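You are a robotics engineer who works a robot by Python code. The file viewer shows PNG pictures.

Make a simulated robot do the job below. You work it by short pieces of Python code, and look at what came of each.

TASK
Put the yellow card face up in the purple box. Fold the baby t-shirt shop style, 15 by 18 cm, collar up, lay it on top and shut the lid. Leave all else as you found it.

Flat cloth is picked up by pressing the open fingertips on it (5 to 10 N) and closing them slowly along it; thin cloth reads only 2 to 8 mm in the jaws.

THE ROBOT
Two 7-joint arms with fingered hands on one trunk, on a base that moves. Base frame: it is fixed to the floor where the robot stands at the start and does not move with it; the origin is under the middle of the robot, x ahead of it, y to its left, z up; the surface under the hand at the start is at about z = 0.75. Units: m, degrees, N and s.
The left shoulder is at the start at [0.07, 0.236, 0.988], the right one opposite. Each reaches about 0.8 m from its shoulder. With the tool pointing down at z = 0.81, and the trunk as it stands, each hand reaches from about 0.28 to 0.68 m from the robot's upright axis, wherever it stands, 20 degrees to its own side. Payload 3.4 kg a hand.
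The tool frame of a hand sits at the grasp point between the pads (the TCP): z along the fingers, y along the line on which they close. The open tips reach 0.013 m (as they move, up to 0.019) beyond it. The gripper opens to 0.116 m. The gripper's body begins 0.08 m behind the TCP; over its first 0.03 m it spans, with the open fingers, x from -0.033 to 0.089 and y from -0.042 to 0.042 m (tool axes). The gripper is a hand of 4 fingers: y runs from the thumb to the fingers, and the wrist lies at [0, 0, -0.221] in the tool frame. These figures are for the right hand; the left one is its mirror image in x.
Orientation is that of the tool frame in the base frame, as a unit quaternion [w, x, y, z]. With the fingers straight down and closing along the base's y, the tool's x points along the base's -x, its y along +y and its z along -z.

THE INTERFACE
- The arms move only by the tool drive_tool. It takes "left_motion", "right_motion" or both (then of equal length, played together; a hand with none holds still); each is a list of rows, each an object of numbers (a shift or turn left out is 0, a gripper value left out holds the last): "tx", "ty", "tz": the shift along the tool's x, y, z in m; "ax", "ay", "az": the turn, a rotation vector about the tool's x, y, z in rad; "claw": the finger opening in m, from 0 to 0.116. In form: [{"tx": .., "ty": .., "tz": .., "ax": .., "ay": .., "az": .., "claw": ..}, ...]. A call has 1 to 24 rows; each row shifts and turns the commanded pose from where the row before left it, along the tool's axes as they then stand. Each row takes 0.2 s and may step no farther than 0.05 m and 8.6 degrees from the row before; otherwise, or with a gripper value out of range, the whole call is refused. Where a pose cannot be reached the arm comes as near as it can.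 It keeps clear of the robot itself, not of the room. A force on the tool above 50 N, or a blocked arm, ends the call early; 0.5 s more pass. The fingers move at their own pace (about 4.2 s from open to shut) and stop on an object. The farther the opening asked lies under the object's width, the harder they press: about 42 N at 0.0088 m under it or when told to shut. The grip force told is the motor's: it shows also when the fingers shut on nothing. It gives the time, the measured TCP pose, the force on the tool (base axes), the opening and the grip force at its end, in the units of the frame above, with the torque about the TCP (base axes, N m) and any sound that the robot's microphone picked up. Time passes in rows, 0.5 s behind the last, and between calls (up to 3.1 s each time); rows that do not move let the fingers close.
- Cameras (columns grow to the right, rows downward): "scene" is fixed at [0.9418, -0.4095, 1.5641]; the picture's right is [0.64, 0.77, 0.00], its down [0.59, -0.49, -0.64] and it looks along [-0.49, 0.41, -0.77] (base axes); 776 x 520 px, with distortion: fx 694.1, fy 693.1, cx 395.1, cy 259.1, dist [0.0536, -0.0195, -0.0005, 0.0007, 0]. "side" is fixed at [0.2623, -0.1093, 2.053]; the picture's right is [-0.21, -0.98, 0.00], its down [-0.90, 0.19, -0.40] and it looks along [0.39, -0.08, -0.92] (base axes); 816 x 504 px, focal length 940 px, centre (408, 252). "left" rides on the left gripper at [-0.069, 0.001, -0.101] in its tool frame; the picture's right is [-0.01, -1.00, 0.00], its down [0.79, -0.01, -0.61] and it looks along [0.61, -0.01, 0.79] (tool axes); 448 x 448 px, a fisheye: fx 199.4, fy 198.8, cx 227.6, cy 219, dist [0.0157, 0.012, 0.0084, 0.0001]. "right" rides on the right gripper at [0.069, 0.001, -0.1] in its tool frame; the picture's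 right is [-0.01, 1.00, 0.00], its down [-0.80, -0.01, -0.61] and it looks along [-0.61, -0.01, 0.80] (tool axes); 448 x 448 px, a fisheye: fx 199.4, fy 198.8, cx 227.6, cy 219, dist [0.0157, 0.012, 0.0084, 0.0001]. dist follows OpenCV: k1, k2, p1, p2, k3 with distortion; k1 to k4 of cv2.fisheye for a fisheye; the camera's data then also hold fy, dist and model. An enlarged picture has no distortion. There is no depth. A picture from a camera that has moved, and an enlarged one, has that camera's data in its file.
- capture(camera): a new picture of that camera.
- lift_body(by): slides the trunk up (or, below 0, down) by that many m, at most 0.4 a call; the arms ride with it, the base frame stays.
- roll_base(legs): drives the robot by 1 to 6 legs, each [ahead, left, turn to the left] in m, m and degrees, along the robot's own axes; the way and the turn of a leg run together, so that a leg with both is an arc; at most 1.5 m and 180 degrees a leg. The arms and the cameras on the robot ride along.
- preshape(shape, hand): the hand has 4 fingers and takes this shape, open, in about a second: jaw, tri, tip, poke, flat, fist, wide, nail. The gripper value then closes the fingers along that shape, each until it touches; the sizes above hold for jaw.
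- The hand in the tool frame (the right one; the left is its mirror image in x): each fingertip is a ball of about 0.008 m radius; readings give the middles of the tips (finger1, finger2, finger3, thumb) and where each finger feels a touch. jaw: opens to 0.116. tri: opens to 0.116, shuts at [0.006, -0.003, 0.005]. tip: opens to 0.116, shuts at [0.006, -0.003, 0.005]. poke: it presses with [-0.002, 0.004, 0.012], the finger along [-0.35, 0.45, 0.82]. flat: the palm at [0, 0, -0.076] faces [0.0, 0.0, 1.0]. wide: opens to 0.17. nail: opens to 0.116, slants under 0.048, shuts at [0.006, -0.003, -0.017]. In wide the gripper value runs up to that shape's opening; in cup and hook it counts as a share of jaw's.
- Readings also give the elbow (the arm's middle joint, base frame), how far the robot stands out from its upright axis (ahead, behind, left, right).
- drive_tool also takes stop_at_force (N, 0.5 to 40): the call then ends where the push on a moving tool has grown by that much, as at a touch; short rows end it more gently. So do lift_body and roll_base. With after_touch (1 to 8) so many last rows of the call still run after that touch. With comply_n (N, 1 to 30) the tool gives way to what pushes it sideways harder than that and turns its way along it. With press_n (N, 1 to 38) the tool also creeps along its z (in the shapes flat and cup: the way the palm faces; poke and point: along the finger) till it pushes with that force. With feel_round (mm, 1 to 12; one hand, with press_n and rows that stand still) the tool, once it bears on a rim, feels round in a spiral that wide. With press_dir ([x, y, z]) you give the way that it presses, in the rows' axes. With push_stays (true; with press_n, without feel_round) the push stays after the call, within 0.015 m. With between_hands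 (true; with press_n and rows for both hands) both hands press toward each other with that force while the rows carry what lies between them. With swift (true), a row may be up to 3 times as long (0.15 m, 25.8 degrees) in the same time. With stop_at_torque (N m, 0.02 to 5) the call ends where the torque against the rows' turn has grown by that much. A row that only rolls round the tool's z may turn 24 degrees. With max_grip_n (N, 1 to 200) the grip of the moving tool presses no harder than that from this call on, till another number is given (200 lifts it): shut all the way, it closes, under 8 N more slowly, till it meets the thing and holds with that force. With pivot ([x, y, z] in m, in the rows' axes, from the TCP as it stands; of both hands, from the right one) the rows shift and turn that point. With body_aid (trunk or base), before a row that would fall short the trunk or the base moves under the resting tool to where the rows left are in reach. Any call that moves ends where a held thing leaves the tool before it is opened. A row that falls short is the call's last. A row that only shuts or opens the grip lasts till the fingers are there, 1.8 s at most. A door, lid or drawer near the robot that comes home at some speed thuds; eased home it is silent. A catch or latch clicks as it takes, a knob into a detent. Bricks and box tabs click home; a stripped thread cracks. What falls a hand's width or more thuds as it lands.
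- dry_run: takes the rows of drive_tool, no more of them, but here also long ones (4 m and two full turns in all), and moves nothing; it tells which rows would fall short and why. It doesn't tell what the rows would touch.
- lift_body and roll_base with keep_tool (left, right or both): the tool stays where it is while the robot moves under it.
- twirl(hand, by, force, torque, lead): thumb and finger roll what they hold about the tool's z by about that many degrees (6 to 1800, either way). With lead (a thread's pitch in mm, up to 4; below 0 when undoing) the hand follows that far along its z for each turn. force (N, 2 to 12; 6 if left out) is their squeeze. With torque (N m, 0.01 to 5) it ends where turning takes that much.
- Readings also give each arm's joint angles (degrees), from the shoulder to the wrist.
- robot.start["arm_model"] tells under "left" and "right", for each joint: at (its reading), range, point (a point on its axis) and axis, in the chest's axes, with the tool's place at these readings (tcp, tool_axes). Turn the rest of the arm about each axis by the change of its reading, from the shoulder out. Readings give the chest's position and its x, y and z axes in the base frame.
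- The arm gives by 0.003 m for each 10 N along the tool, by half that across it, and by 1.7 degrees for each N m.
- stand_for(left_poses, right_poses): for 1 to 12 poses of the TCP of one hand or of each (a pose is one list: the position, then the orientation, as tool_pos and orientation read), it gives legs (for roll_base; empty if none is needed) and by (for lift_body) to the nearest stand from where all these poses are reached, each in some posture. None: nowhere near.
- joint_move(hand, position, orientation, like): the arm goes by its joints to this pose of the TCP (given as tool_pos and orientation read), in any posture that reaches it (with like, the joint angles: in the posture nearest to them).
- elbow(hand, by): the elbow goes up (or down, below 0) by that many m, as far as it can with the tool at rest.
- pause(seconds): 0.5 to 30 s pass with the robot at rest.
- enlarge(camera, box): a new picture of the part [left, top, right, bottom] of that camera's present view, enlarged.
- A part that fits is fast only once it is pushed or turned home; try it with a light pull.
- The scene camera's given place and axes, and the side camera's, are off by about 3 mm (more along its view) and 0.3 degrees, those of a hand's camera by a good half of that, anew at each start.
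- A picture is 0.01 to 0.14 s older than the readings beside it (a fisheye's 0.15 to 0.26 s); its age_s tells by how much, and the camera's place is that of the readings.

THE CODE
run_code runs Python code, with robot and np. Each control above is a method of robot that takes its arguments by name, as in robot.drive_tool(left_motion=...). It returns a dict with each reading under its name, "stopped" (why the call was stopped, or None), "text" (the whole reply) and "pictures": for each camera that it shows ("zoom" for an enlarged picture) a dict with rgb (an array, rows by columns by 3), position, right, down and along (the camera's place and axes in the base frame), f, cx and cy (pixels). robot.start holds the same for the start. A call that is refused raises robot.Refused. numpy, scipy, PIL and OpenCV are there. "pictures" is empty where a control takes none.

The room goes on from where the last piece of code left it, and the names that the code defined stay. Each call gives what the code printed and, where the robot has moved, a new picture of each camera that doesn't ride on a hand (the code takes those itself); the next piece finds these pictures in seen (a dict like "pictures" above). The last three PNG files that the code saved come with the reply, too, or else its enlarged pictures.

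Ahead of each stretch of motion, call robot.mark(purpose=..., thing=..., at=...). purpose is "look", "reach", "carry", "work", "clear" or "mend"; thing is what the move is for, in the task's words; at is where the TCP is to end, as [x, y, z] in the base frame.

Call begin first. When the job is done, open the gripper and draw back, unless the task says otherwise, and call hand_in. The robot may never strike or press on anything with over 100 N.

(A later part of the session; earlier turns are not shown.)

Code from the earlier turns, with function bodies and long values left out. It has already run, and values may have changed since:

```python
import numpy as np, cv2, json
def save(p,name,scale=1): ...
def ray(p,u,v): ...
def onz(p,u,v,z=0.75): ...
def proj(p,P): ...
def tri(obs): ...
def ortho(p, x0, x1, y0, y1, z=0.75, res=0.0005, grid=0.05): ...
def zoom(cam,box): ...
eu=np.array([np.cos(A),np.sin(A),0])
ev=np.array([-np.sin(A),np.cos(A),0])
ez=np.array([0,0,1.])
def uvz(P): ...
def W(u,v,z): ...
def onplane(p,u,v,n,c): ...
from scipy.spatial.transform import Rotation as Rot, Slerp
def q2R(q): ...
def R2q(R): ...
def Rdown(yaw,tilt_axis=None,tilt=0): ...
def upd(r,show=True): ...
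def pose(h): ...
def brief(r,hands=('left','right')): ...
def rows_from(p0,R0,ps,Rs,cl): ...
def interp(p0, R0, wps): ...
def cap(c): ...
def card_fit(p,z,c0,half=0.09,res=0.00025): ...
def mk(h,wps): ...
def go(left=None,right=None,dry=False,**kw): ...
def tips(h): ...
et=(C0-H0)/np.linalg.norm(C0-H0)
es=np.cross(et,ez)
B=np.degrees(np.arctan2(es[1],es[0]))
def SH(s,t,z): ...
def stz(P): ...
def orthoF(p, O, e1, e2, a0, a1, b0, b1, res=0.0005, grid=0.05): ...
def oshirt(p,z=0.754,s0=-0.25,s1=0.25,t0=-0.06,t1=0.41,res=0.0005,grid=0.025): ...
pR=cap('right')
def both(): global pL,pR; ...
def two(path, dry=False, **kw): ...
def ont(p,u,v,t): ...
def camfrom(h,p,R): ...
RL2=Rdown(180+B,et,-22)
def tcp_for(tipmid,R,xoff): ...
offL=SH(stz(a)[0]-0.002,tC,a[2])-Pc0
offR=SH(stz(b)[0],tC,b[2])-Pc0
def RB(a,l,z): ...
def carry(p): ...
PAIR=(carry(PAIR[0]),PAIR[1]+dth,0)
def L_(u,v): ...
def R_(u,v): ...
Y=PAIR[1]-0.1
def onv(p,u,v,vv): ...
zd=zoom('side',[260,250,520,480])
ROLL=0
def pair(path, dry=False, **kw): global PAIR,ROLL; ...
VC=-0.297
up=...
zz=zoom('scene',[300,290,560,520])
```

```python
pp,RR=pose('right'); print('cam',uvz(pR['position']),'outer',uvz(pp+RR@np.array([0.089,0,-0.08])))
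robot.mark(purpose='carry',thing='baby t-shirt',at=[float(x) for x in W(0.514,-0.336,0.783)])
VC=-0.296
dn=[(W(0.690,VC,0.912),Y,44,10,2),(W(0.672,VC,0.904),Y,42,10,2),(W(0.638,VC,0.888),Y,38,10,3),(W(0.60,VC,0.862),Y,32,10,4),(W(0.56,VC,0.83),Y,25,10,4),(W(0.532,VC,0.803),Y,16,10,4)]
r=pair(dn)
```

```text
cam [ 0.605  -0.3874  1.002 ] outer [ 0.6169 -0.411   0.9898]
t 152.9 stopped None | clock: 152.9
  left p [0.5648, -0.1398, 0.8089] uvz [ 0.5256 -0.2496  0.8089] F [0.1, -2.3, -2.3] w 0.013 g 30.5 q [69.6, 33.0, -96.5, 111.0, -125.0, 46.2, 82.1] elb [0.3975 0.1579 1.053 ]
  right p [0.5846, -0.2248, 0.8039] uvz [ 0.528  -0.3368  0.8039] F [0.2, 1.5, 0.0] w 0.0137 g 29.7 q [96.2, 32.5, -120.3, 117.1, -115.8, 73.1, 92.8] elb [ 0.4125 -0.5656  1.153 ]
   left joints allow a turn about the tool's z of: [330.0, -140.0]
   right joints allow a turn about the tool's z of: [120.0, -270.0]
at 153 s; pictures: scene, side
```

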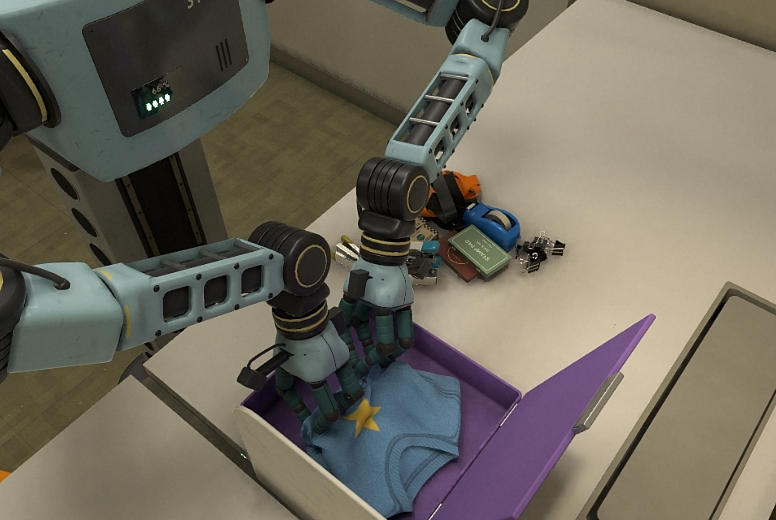

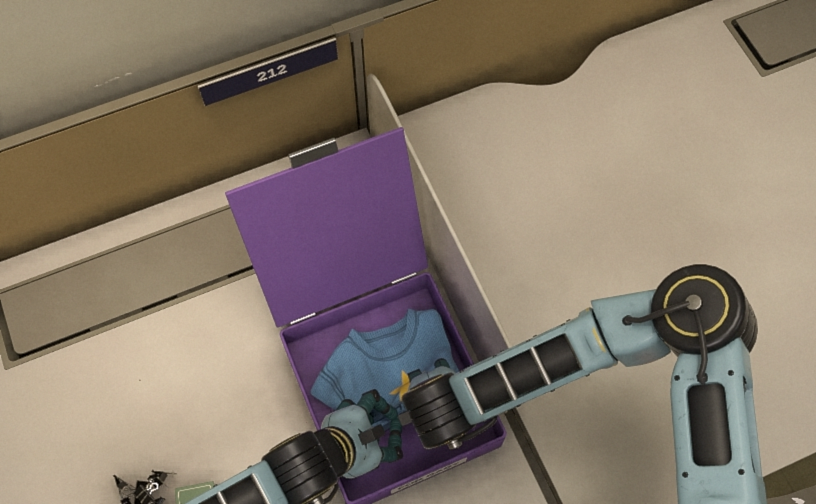

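```python
both()
zz=zoom('scene',[250,300,530,520]); save(zz,'z.png')
zd=zoom('side',[260,250,520,480]); save(zd,'z2.png')
```

```text
at 153 s; pictures: lr.png, z.png, z2.png
```

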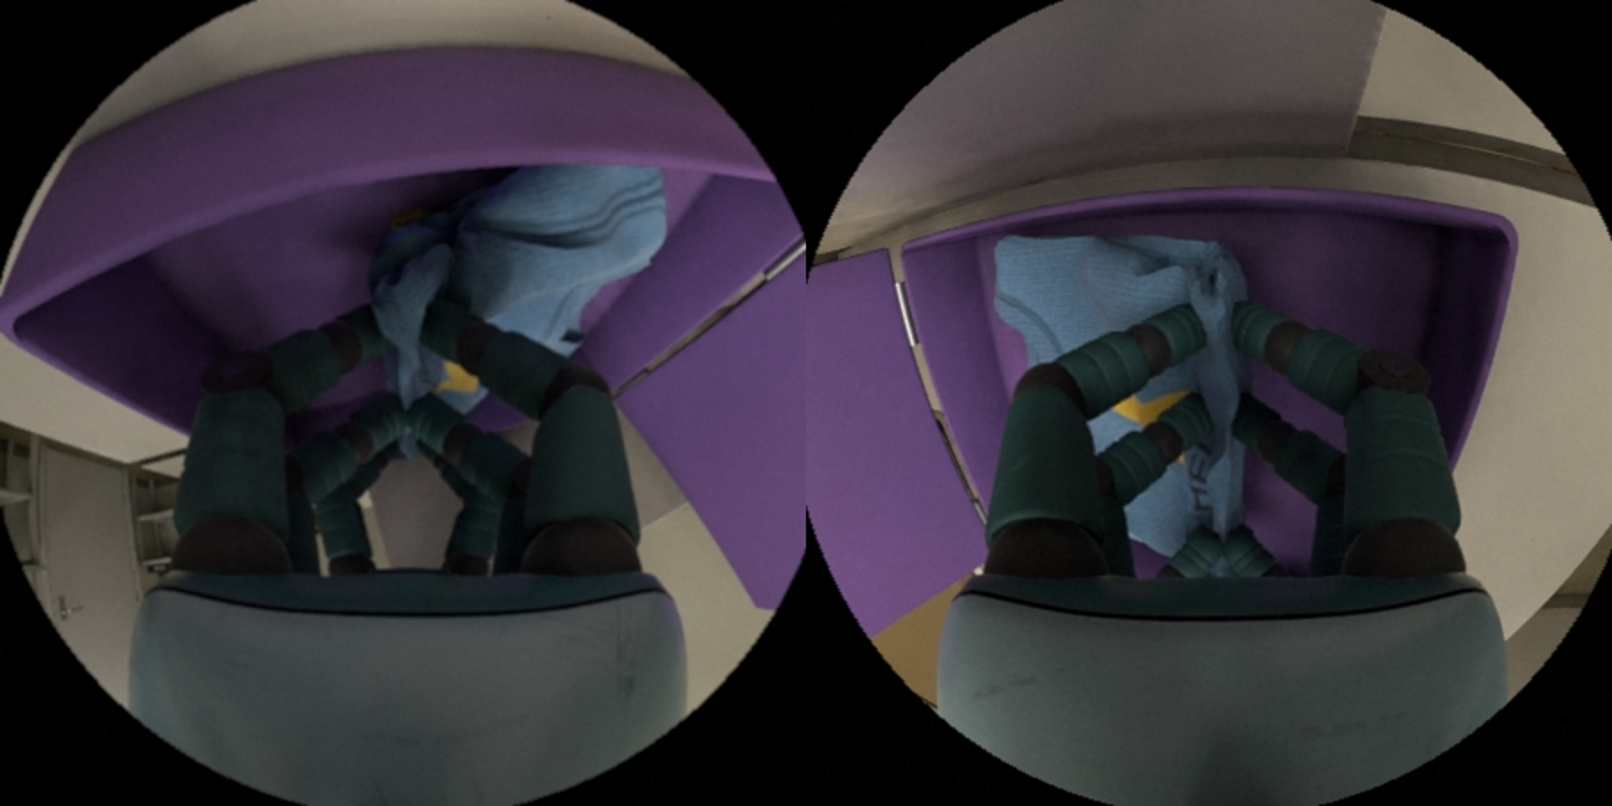

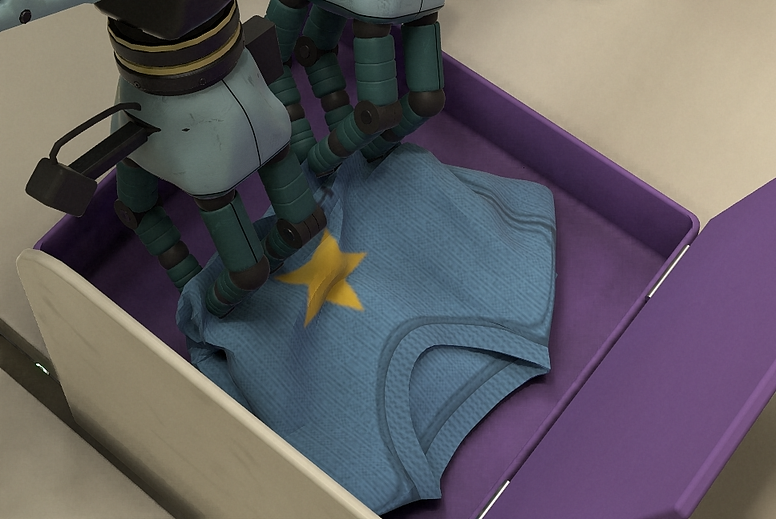

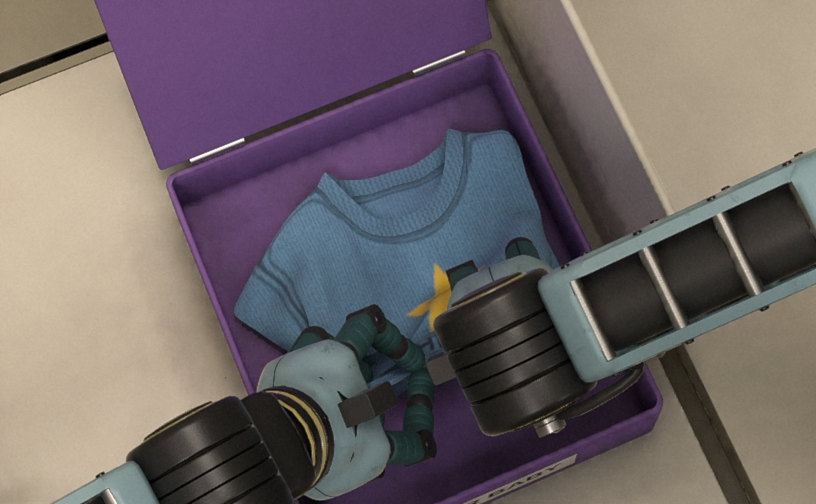

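```python
r=pair([(W(0.521,VC,0.790),Y,12,10,2),(W(0.514,VC,0.780),Y,10,10,2)])
robot.mark(purpose='clear',thing='baby t-shirt',at=[float(x) for x in W(0.50,-0.336,0.90)])
r=pair([(W(0.514,VC,0.781),Y,8,10,2,0.016),(W(0.515,VC,0.786),Y,6,10,3,0.032),(W(0.514,VC,0.815),Y,6,10,3,0.032),(W(0.50,VC+0.006,0.885),Y,10,8,3,0.04)])
```

```text
t 154.3 stopped None | clock: 154.3
  left p [0.5482, -0.1437, 0.7868] uvz [ 0.5085 -0.2501  0.7868] F [0.5, -1.7, -1.2] w 0.013 g 29.8 q [67.8, 32.0, -97.1, 108.2, -118.6, 45.4, 78.8] elb [0.3955 0.1532 1.044 ]
  right p [0.5674, -0.2281, 0.7804] uvz [ 0.5105 -0.3366  0.7804] F [0.1, 2.1, 0.6] w 0.0137 g 29.8 q [93.1, 31.8, -120.4, 114.3, -111.9, 71.9, 89.4] elb [ 0.4141 -0.5629  1.14  ]
   left joints allow a turn about the tool's z of: [340.0, -140.0]
   right joints allow a turn about the tool's z of: [90.0, -260.0]
t 157.0 stopped None | clock: 157.0
  left p [0.5337, -0.1405, 0.8909] uvz [ 0.495  -0.2441  0.8909] F [-0.3, -0.8, -1.9] w 0.04 g 0.1 q [78.8, 35.2, -90.8, 119.8, -108.6, 57.3, 83.9] elb [0.4044 0.1667 1.096 ]
  right p [0.5527, -0.2258, 0.8856] uvz [ 0.4966 -0.3315  0.8856] F [0.0, 0.8, 0.2] w 0.0392 g 0.0 q [104.3, 37.9, -111.8, 124.1, -98.4, 80.1, 86.7] elb [ 0.396  -0.5867  1.19  ]
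   left joints allow a turn about the tool's z of: [260.0, -90.0]
   right joints allow a turn about the tool's z of: [90.0, -260.0]
at 157 s; pictures: scene, side
```

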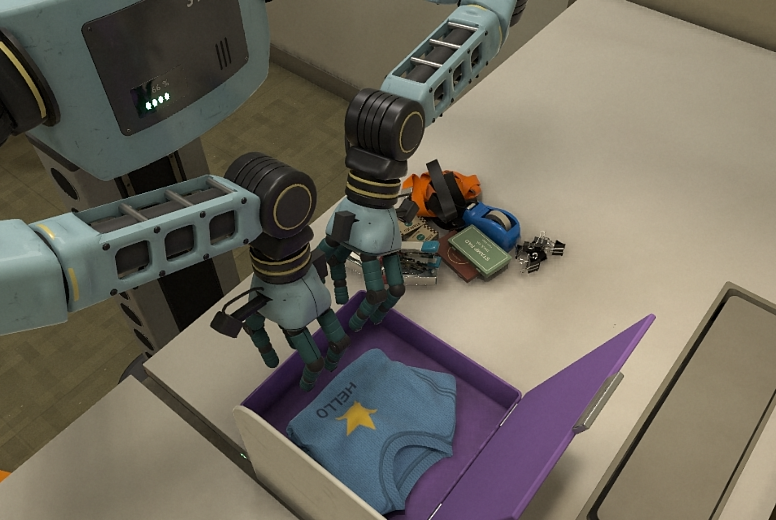

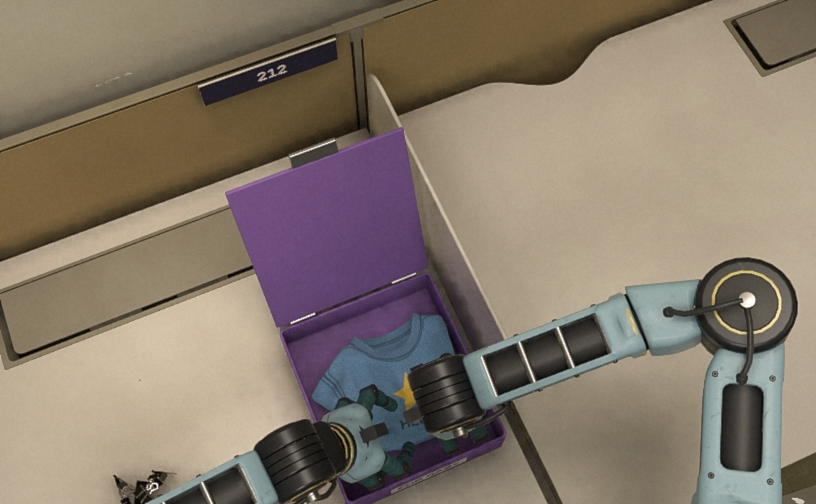

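```python
both()
zz=zoom('scene',[250,300,530,520]); save(zz,'z.png')
zd=zoom('side',[260,250,520,480])
def obox(p,z=0.768,res=0.0005,grid=0.02): return orthoF(p,ez*z,eu,ev,0.43,0.72,-0.41,-0.15,res,grid)
save(np.hstack([obox(q) for q in (zz,zd,pR)]),'o.png')
```

```text
at 157 s; pictures: lr.png, z.png, o.png
```

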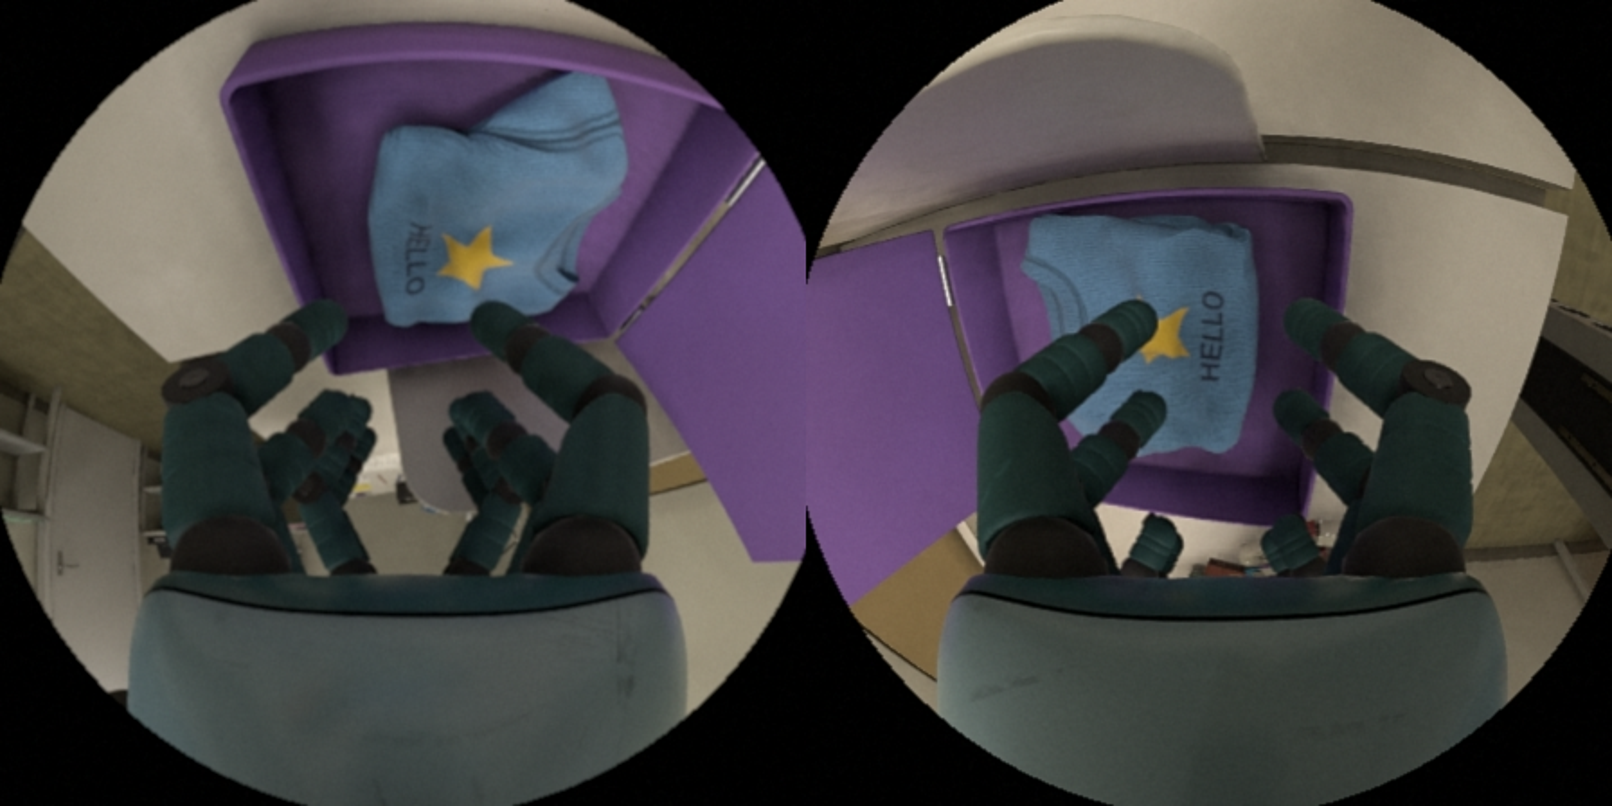

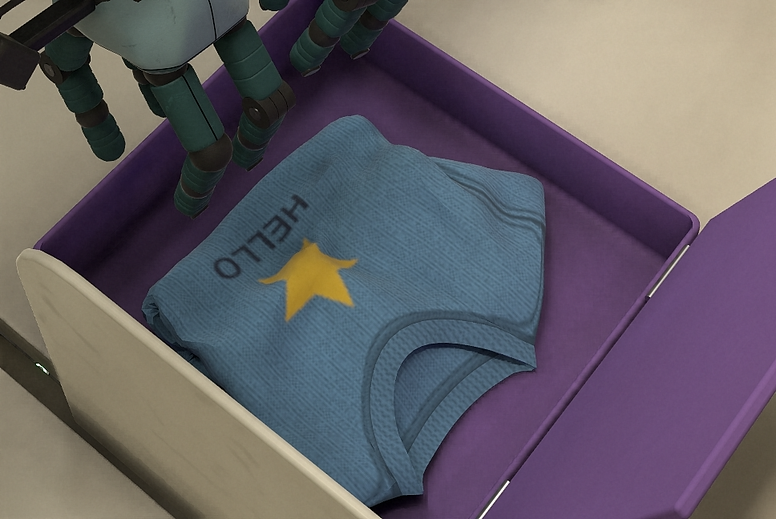

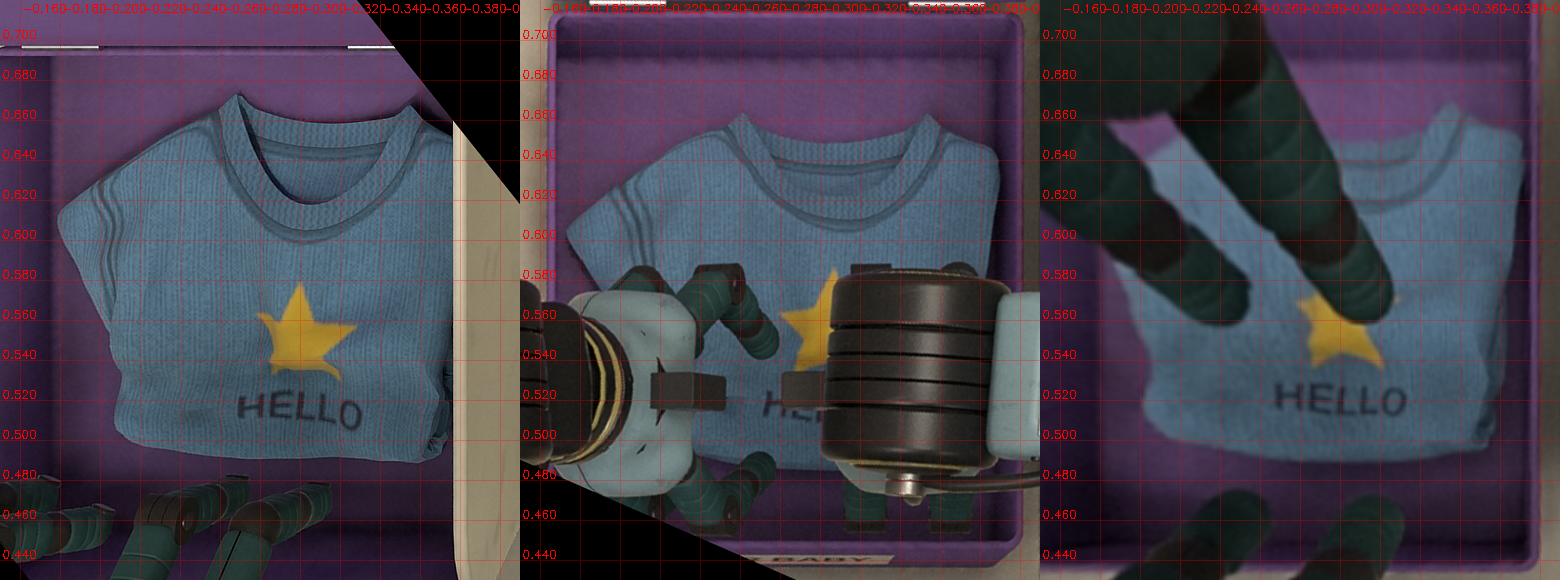

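```python
for n,o in dict(corner=[(zz,541,178),L_(603,77)],colL=[(zz,536,371),L_(618,200)],colR=[(zz,421,494),R_(1021,266)],foldL=[(zz,352,115),L_(388,130)],foldR=[(zz,146,305),R_(1248,230)],notch=[(zz,425,153),L_(468,133)],starTop=[(zz,357,307),L_(514,263)],seamTop=[(zz,546,222),L_(620,118)]).items():
    X,e=tri(o); print(n,uvz(X),e)
save(zoom('left',[190,20,370,200]),'a.png',2)
save(zoom('right',[110,100,270,260]),'b.png',2)
save(zoom('scene',[370,335,480,420]),'c.png')
```

```text
corner [ 0.6119 -0.181   0.7737] [0.0017, 0.0017]
colL [ 0.6714 -0.2695  0.7625] [0.0028, 0.0028]
colR [ 0.6674 -0.3555  0.7681] [0.0002, 0.0002]
foldL [ 0.5057 -0.2143  0.7757] [0.0013, 0.0013]
foldR [ 0.497  -0.3713  0.7764] [0.002, 0.002]
notch [ 0.549  -0.2132  0.7784] [0.0074, 0.0074]
starTop [ 0.5859 -0.3076  0.7883] [0.0019, 0.0019]
seamTop [ 0.6303 -0.2018  0.7753] [0.0014, 0.0014]
at 157 s; pictures: a.png, b.png, c.png
```

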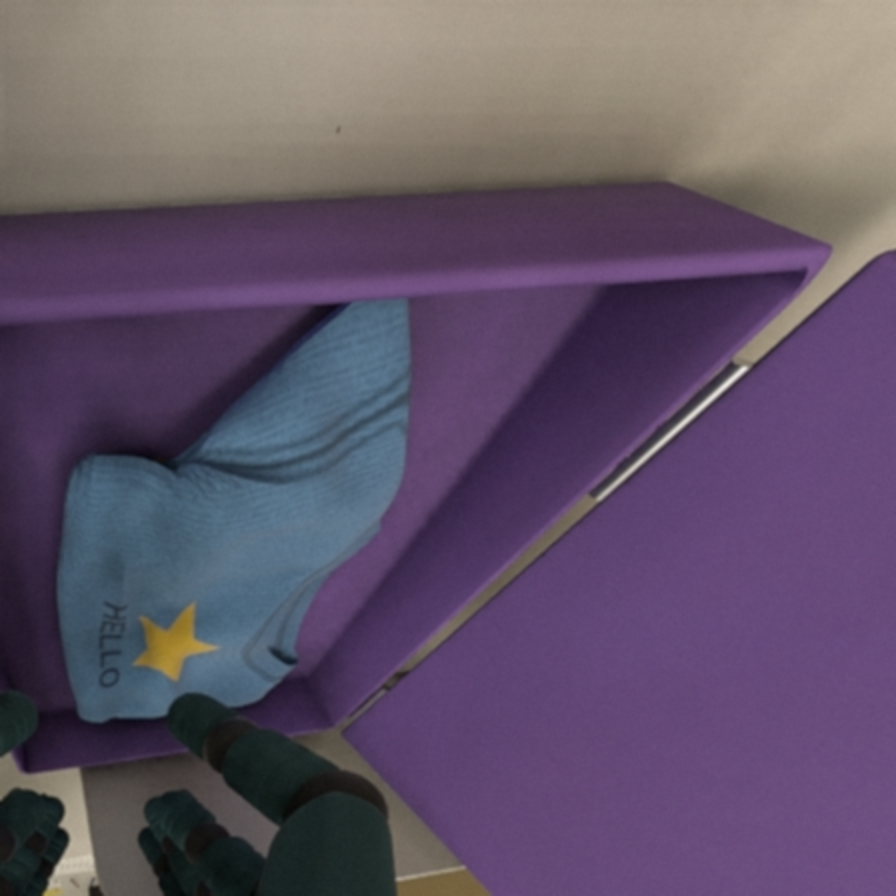

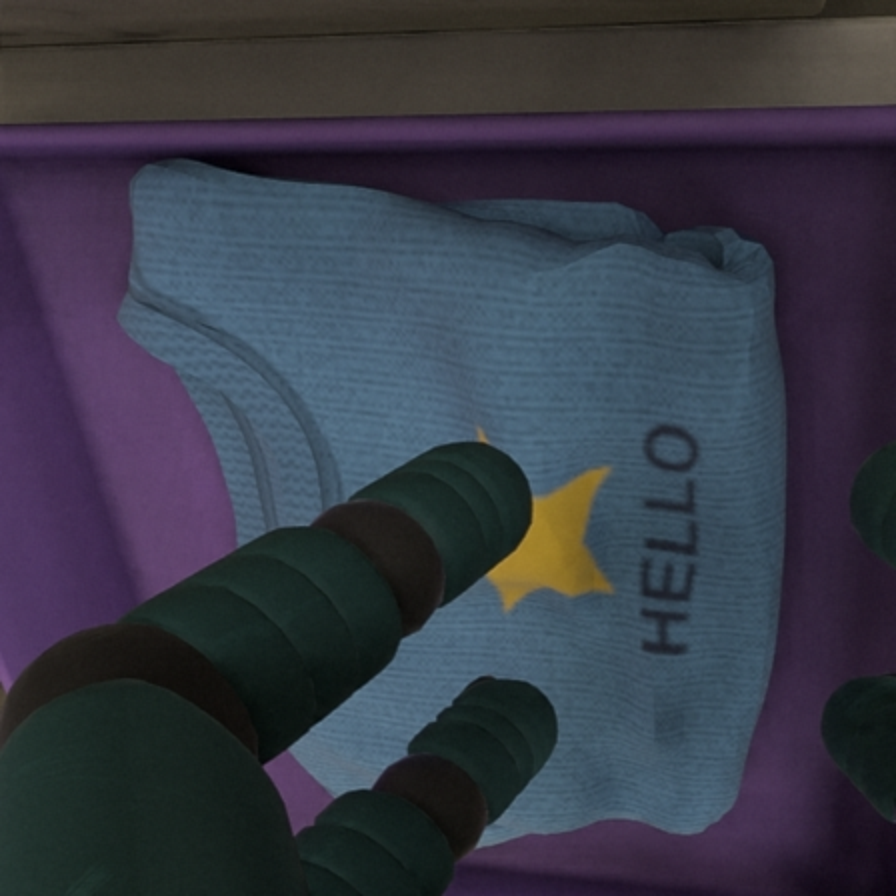

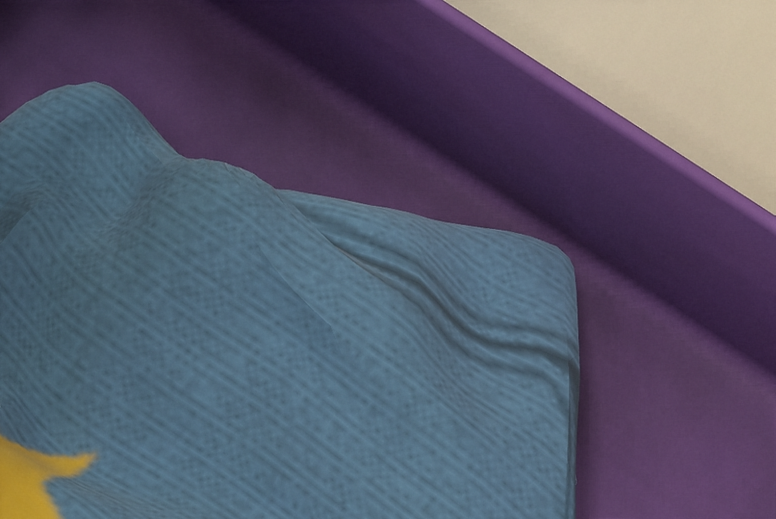

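```python
RT=Rdown(191.5)
PT=W(0.612,-0.237,0)
Lw=[(W(0.53,-0.232,0.90),Rdown(125,eu,-24),0.036,4),(PT+ez*0.86,Rdown(180,eu,-4),0.036,8),(PT+ez*0.815,RT,0.036,3)]
Rw=[(W(0.49,-0.375,0.96),Rdown(101.5,ev,-18),0.04,4),(W(0.54,-0.42,1.01),Rdown(101.5,ev,-28),0.05,8),(None,None,0.05,3)]
go(left=Lw,right=Rw,dry=True)
go(left=Lw+[(PT+ez*0.775,RT,None,1),(W(0.612,-0.30,0.83),Rdown(191.5,eu,-35),None,5)],dry=True)
```

```text
every row is in reach
left fingertips at the last pose, as now bent (base frame): [[0.63, -0.142, 0.808], [0.668, -0.135, 0.808], [0.657, -0.08, 0.808], [0.62, -0.087, 0.808]]
right fingertips at the last pose, as now bent (base frame): [[0.592, -0.329, 0.992], [0.585, -0.292, 0.992], [0.633, -0.282, 1.018], [0.641, -0.319, 1.018]]
every row is in reach
left fingertips at the last pose, as now bent (base frame): [[0.642, -0.202, 0.84], [0.679, -0.194, 0.84], [0.671, -0.149, 0.808], [0.633, -0.157, 0.808]]
at 157 s; pictures: scene, side
```

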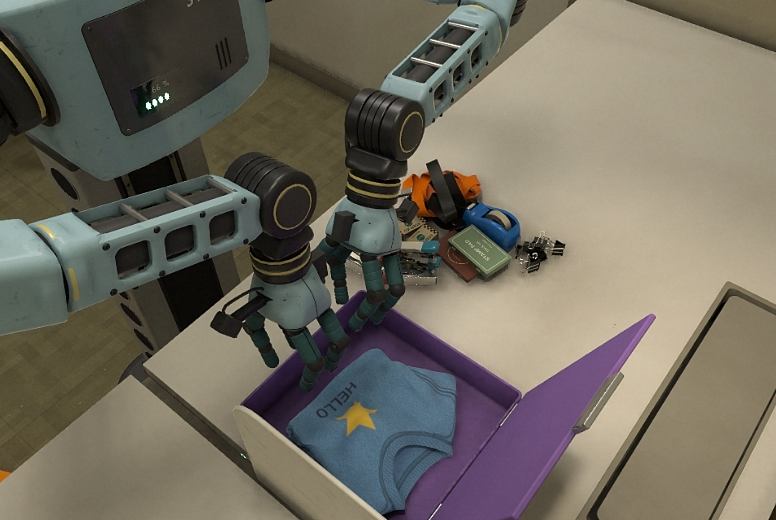

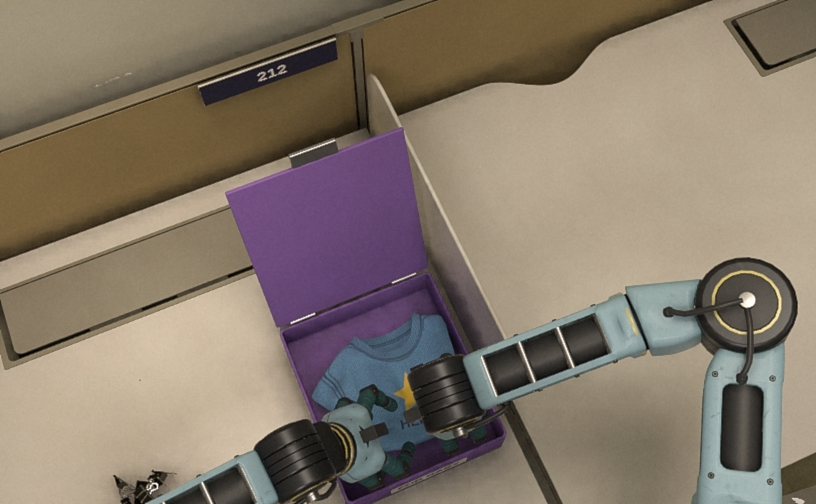

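```python
robot.mark(purpose='mend',thing='baby t-shirt',at=[float(x) for x in PT+ez*0.772])
r=go(left=Lw,right=Rw)
```

```text
t 160.6 stopped None | clock: 160.6
  left p [0.6438, -0.1122, 0.8126] uvz [ 0.6085 -0.2383  0.8126] F [0.0, 0.6, -0.1] w 0.036 g 0.0 q [80.3, 1.6, -96.1, 62.2, -95.9, 79.7, 151.3] elb [0.4382 0.0119 1.092 ]
  right p [0.6105, -0.3061, 1.0104] uvz [ 0.5372 -0.4217  1.0104] F [-0.6, 0.7, -0.9] w 0.049 g 0.0 q [119.2, 69.3, -105.5, 135.8, -99.9, 79.4, 67.0] elb [ 0.279  -0.6854  1.194 ]
   left joints allow a turn about the tool's z of: [320.0, -20.0]
   right joints allow a turn about the tool's z of: [100.0, -240.0]
at 161 s; pictures: scene, side
```

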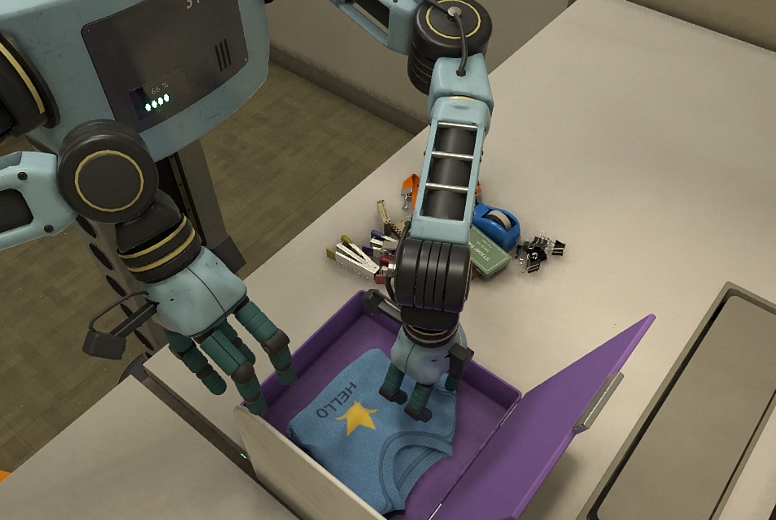

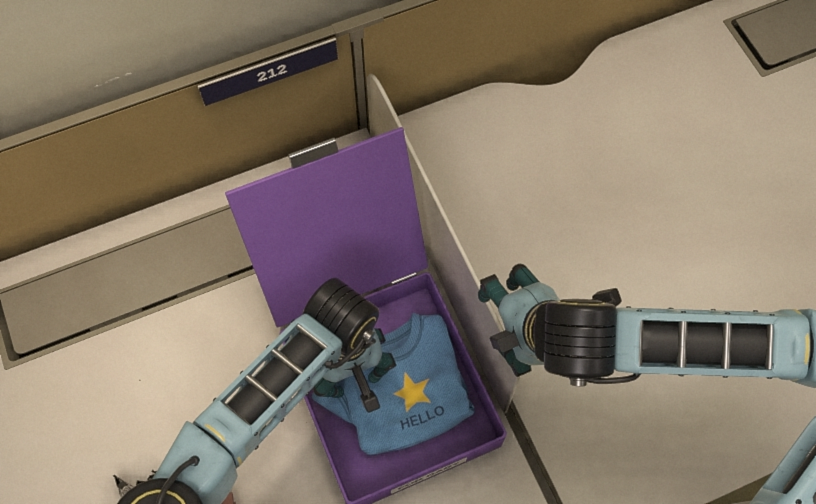

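```python
pL=cap('left'); save(pL,'l.png',2)
zz=zoom('scene',[330,270,540,470]); save(zz,'z.png')
pp,RR=pose('left')
for uv in [(165,465),(735,460)]:
    X=onplane(pL,uv[0]/2,uv[1]/2,RR[:,0],RR[:,0]@pp-0.019); print(RR.T@(X-pp),uvz(X))
```

```text
[-0.019   0.0638 -0.0465] [ 0.589  -0.302   0.8591]
[-0.019  -0.0627 -0.0436] [ 0.5898 -0.1755  0.8561]
at 161 s; pictures: l.png, z.png
```

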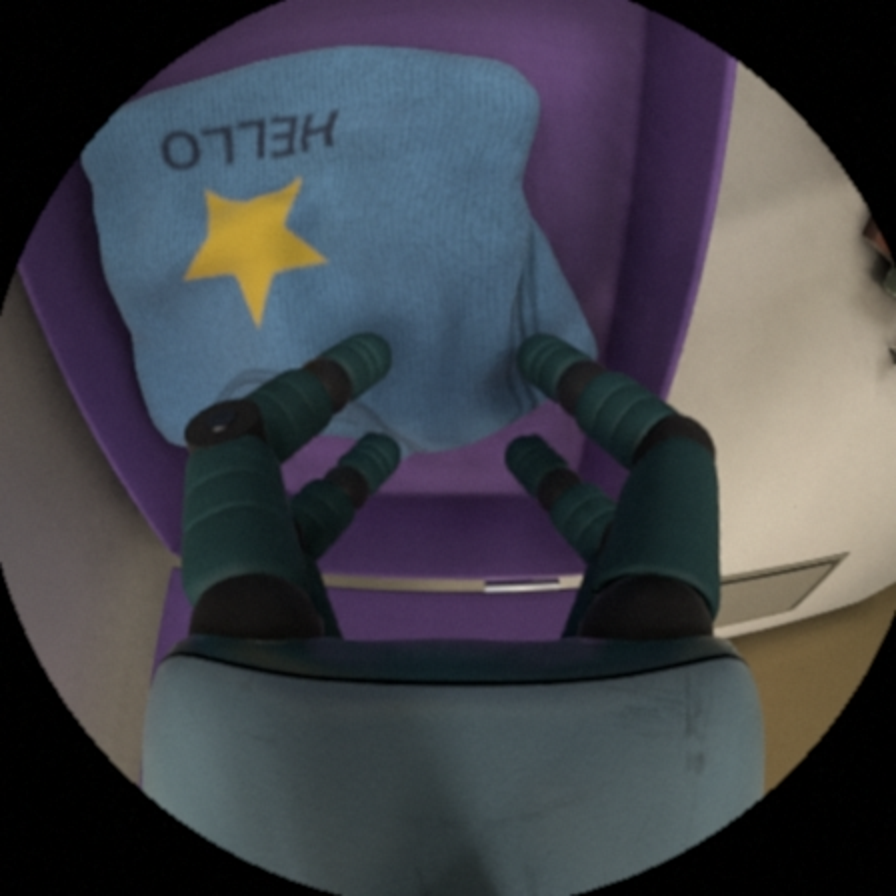

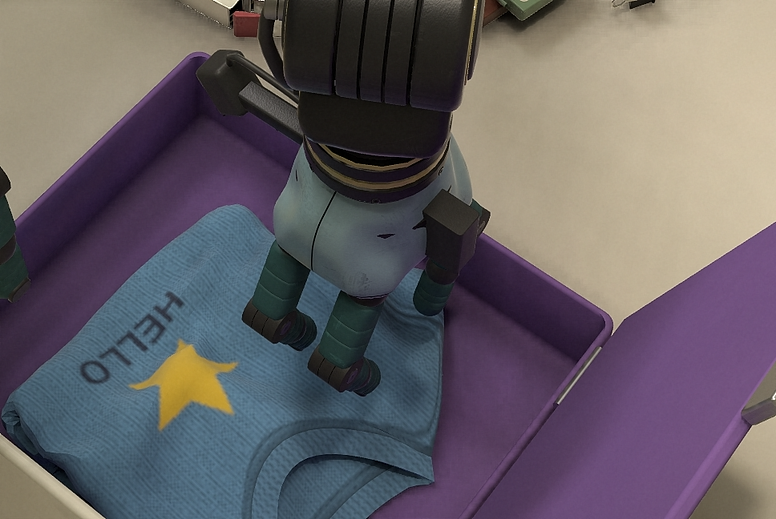

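```python
CMD={}
PT=W(0.611,-0.2375,0)
r=go(left=[(PT+ez*0.79,RT,0.036,2),(PT+ez*0.775,RT,0.036,3)])
if r['stopped'] is None:
    rows=[{},{},{},{}]+[{'claw':c} for c in (0.031,0.026,0.021,0.016,0.0)]+[{}]
    r=brief(robot.drive_tool(left_motion=rows,press_n=4),['left']); CMD={}
    print(r['left_fingertips'])
```

```text
t 162.0 stopped None | clock: 162.0
  left p [0.6458, -0.1113, 0.7772] uvz [ 0.6106 -0.2378  0.7772] F [-0.3, -0.2, 4.1] w 0.036 g 0.0 q [76.7, -0.4, -97.7, 57.0, -97.3, 76.3, 149.3] elb [0.434  0.0015 1.074 ]
   left joints allow a turn about the tool's z of: [320.0, -20.0]
t 164.9 stopped None | clock: 164.9
  left p [0.6462, -0.111, 0.7756] uvz [ 0.6111 -0.2376  0.7756] F [-0.2, 0.0, 3.1] w 0.0151 g 30.0 q [76.5, -0.6, -97.8, 56.7, -97.4, 76.2, 149.3] elb [0.433  0.0017 1.074 ]
   left joints allow a turn about the tool's z of: [320.0, -20.0]
[[-0.0192, 0.0089, 0.0026], [0.0183, 0.0091, 0.0033], [0.0192, -0.0096, 0.0025], [-0.0189, -0.0124, 0.0033]]
at 165 s; pictures: scene, side
```

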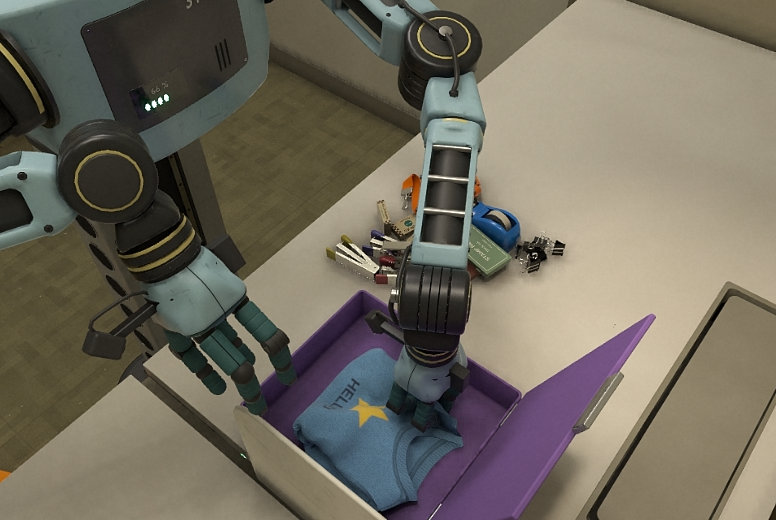

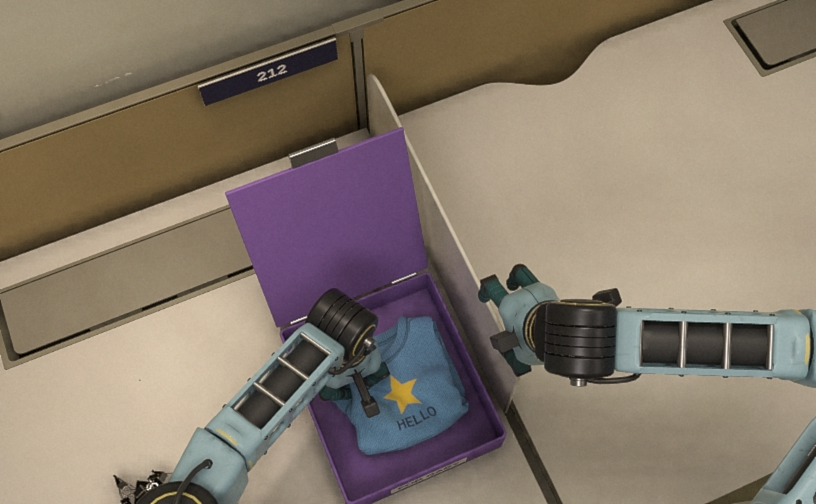

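```python
pL=cap('left'); save(pL,'l.png',2)
zz=zoom('scene',[330,300,540,490]); save(zz,'z.png')
```

```text
at 165 s; pictures: l.png, z.png
```

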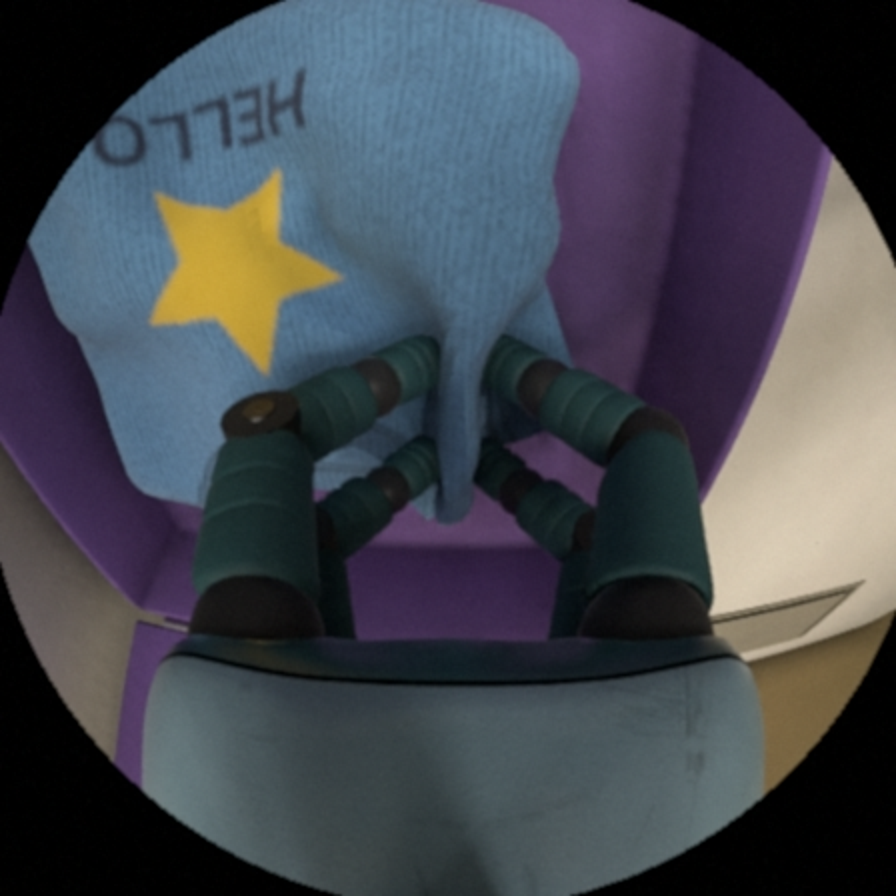

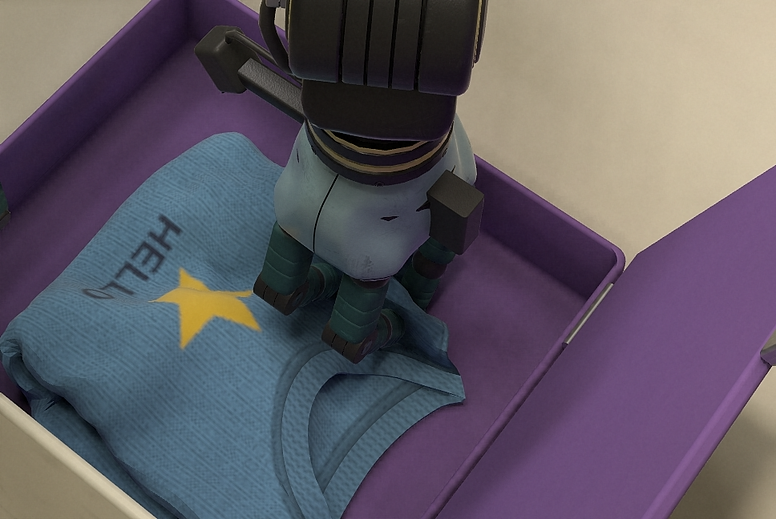

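```python
a,Ra=pose('left'); CMD={'left':(a-ez*0.001,Ra)}
r=go(left=[(W(0.609,-0.243,0.797),Rdown(191.5,eu,-4),None,3),(W(0.598,-0.270,0.834),Rdown(191.5,eu,-28),None,5)])
```

```text
t 167.1 stopped None | clock: 167.1
  left p [0.6394, -0.1447, 0.8346] uvz [ 0.5977 -0.2693  0.8346] F [-0.8, -0.5, -2.8] w 0.0148 g 30.0 q [72.8, 17.5, -86.1, 78.8, -91.2, 61.3, 146.9] elb [0.427  0.0876 1.063 ]
   left joints allow a turn about the tool's z of: [310.0, -20.0]
at 167 s; pictures: scene, side
```

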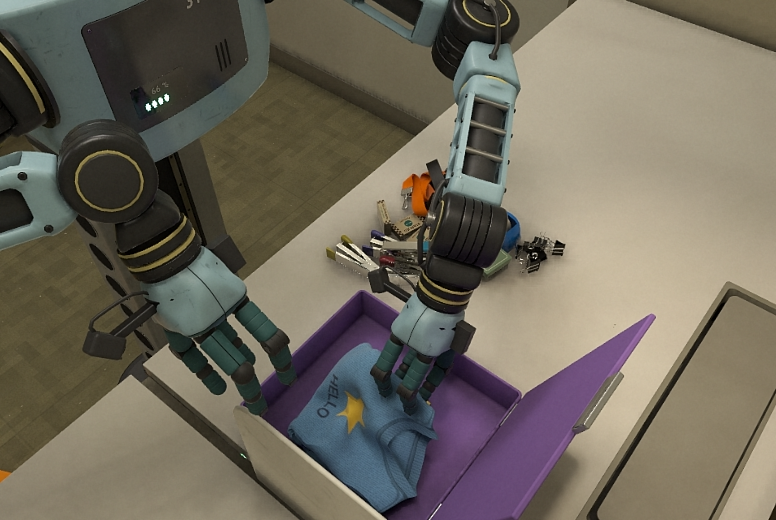

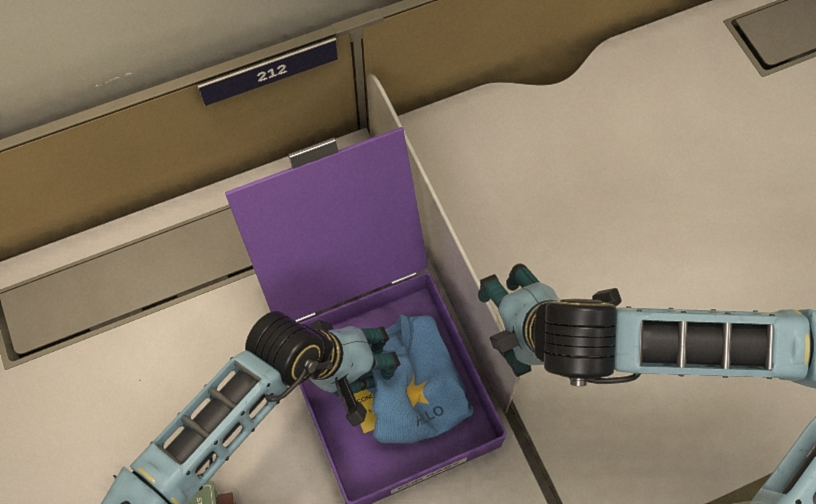

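```python
both()
zz=zoom('scene',[310,300,540,500]); save(zz,'z.png')
zd=zoom('side',[280,290,500,480]); save(zd,'z2.png')
```

```text
at 167 s; pictures: lr.png, z.png, z2.png
```

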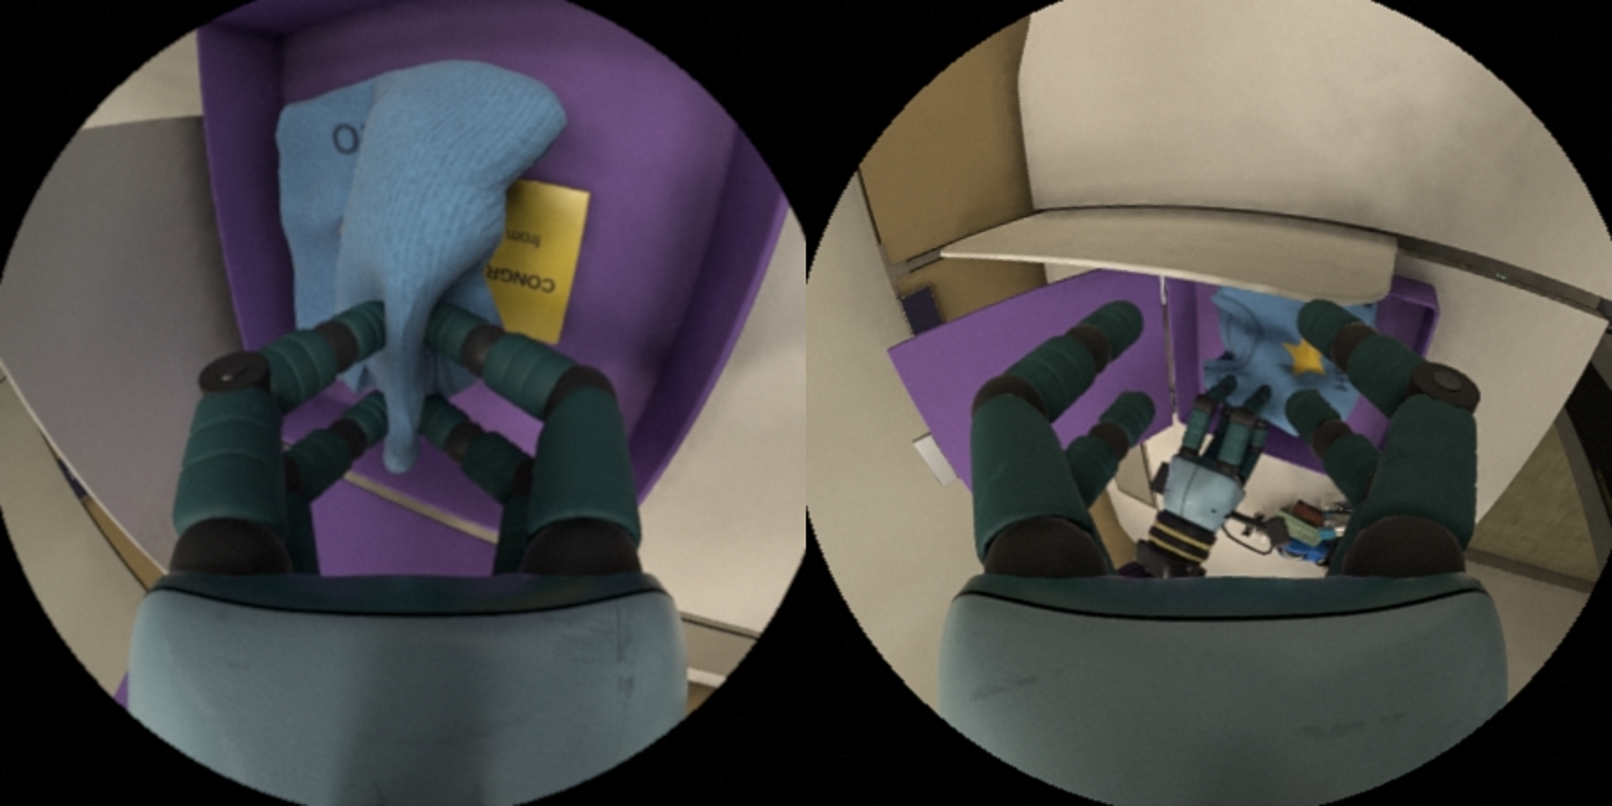

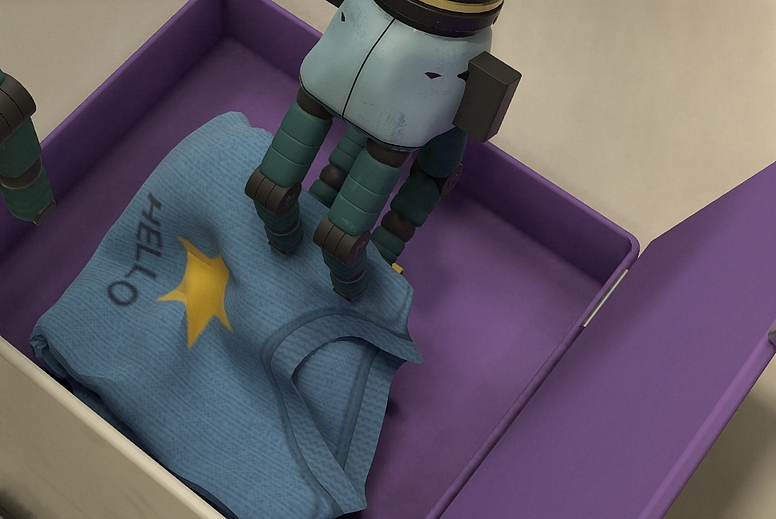

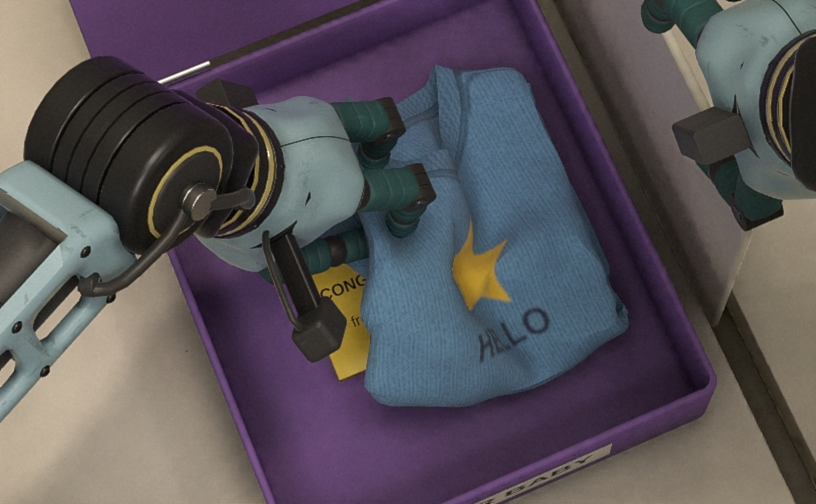

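```python
r=go(left=[(W(0.599,-0.280,0.812),Rdown(191.5,eu,-32),None,3),(W(0.604,-0.257,0.796),Rdown(191.5,eu,-24),None,4),(W(0.611,-0.231,0.785),Rdown(191.5,eu,-10),None,5)])
```

```text
t 170.1 stopped None | clock: 170.1
  left p [0.644, -0.1039, 0.7854] uvz [ 0.6104 -0.2302  0.7854] F [-1.0, -0.7, -0.7] w 0.0144 g 30.5 q [75.1, 9.8, -93.6, 67.7, -96.2, 70.3, 148.3] elb [0.4338 0.0505 1.069 ]
   left joints allow a turn about the tool's z of: [320.0, -20.0]
at 170 s; pictures: scene, side
```

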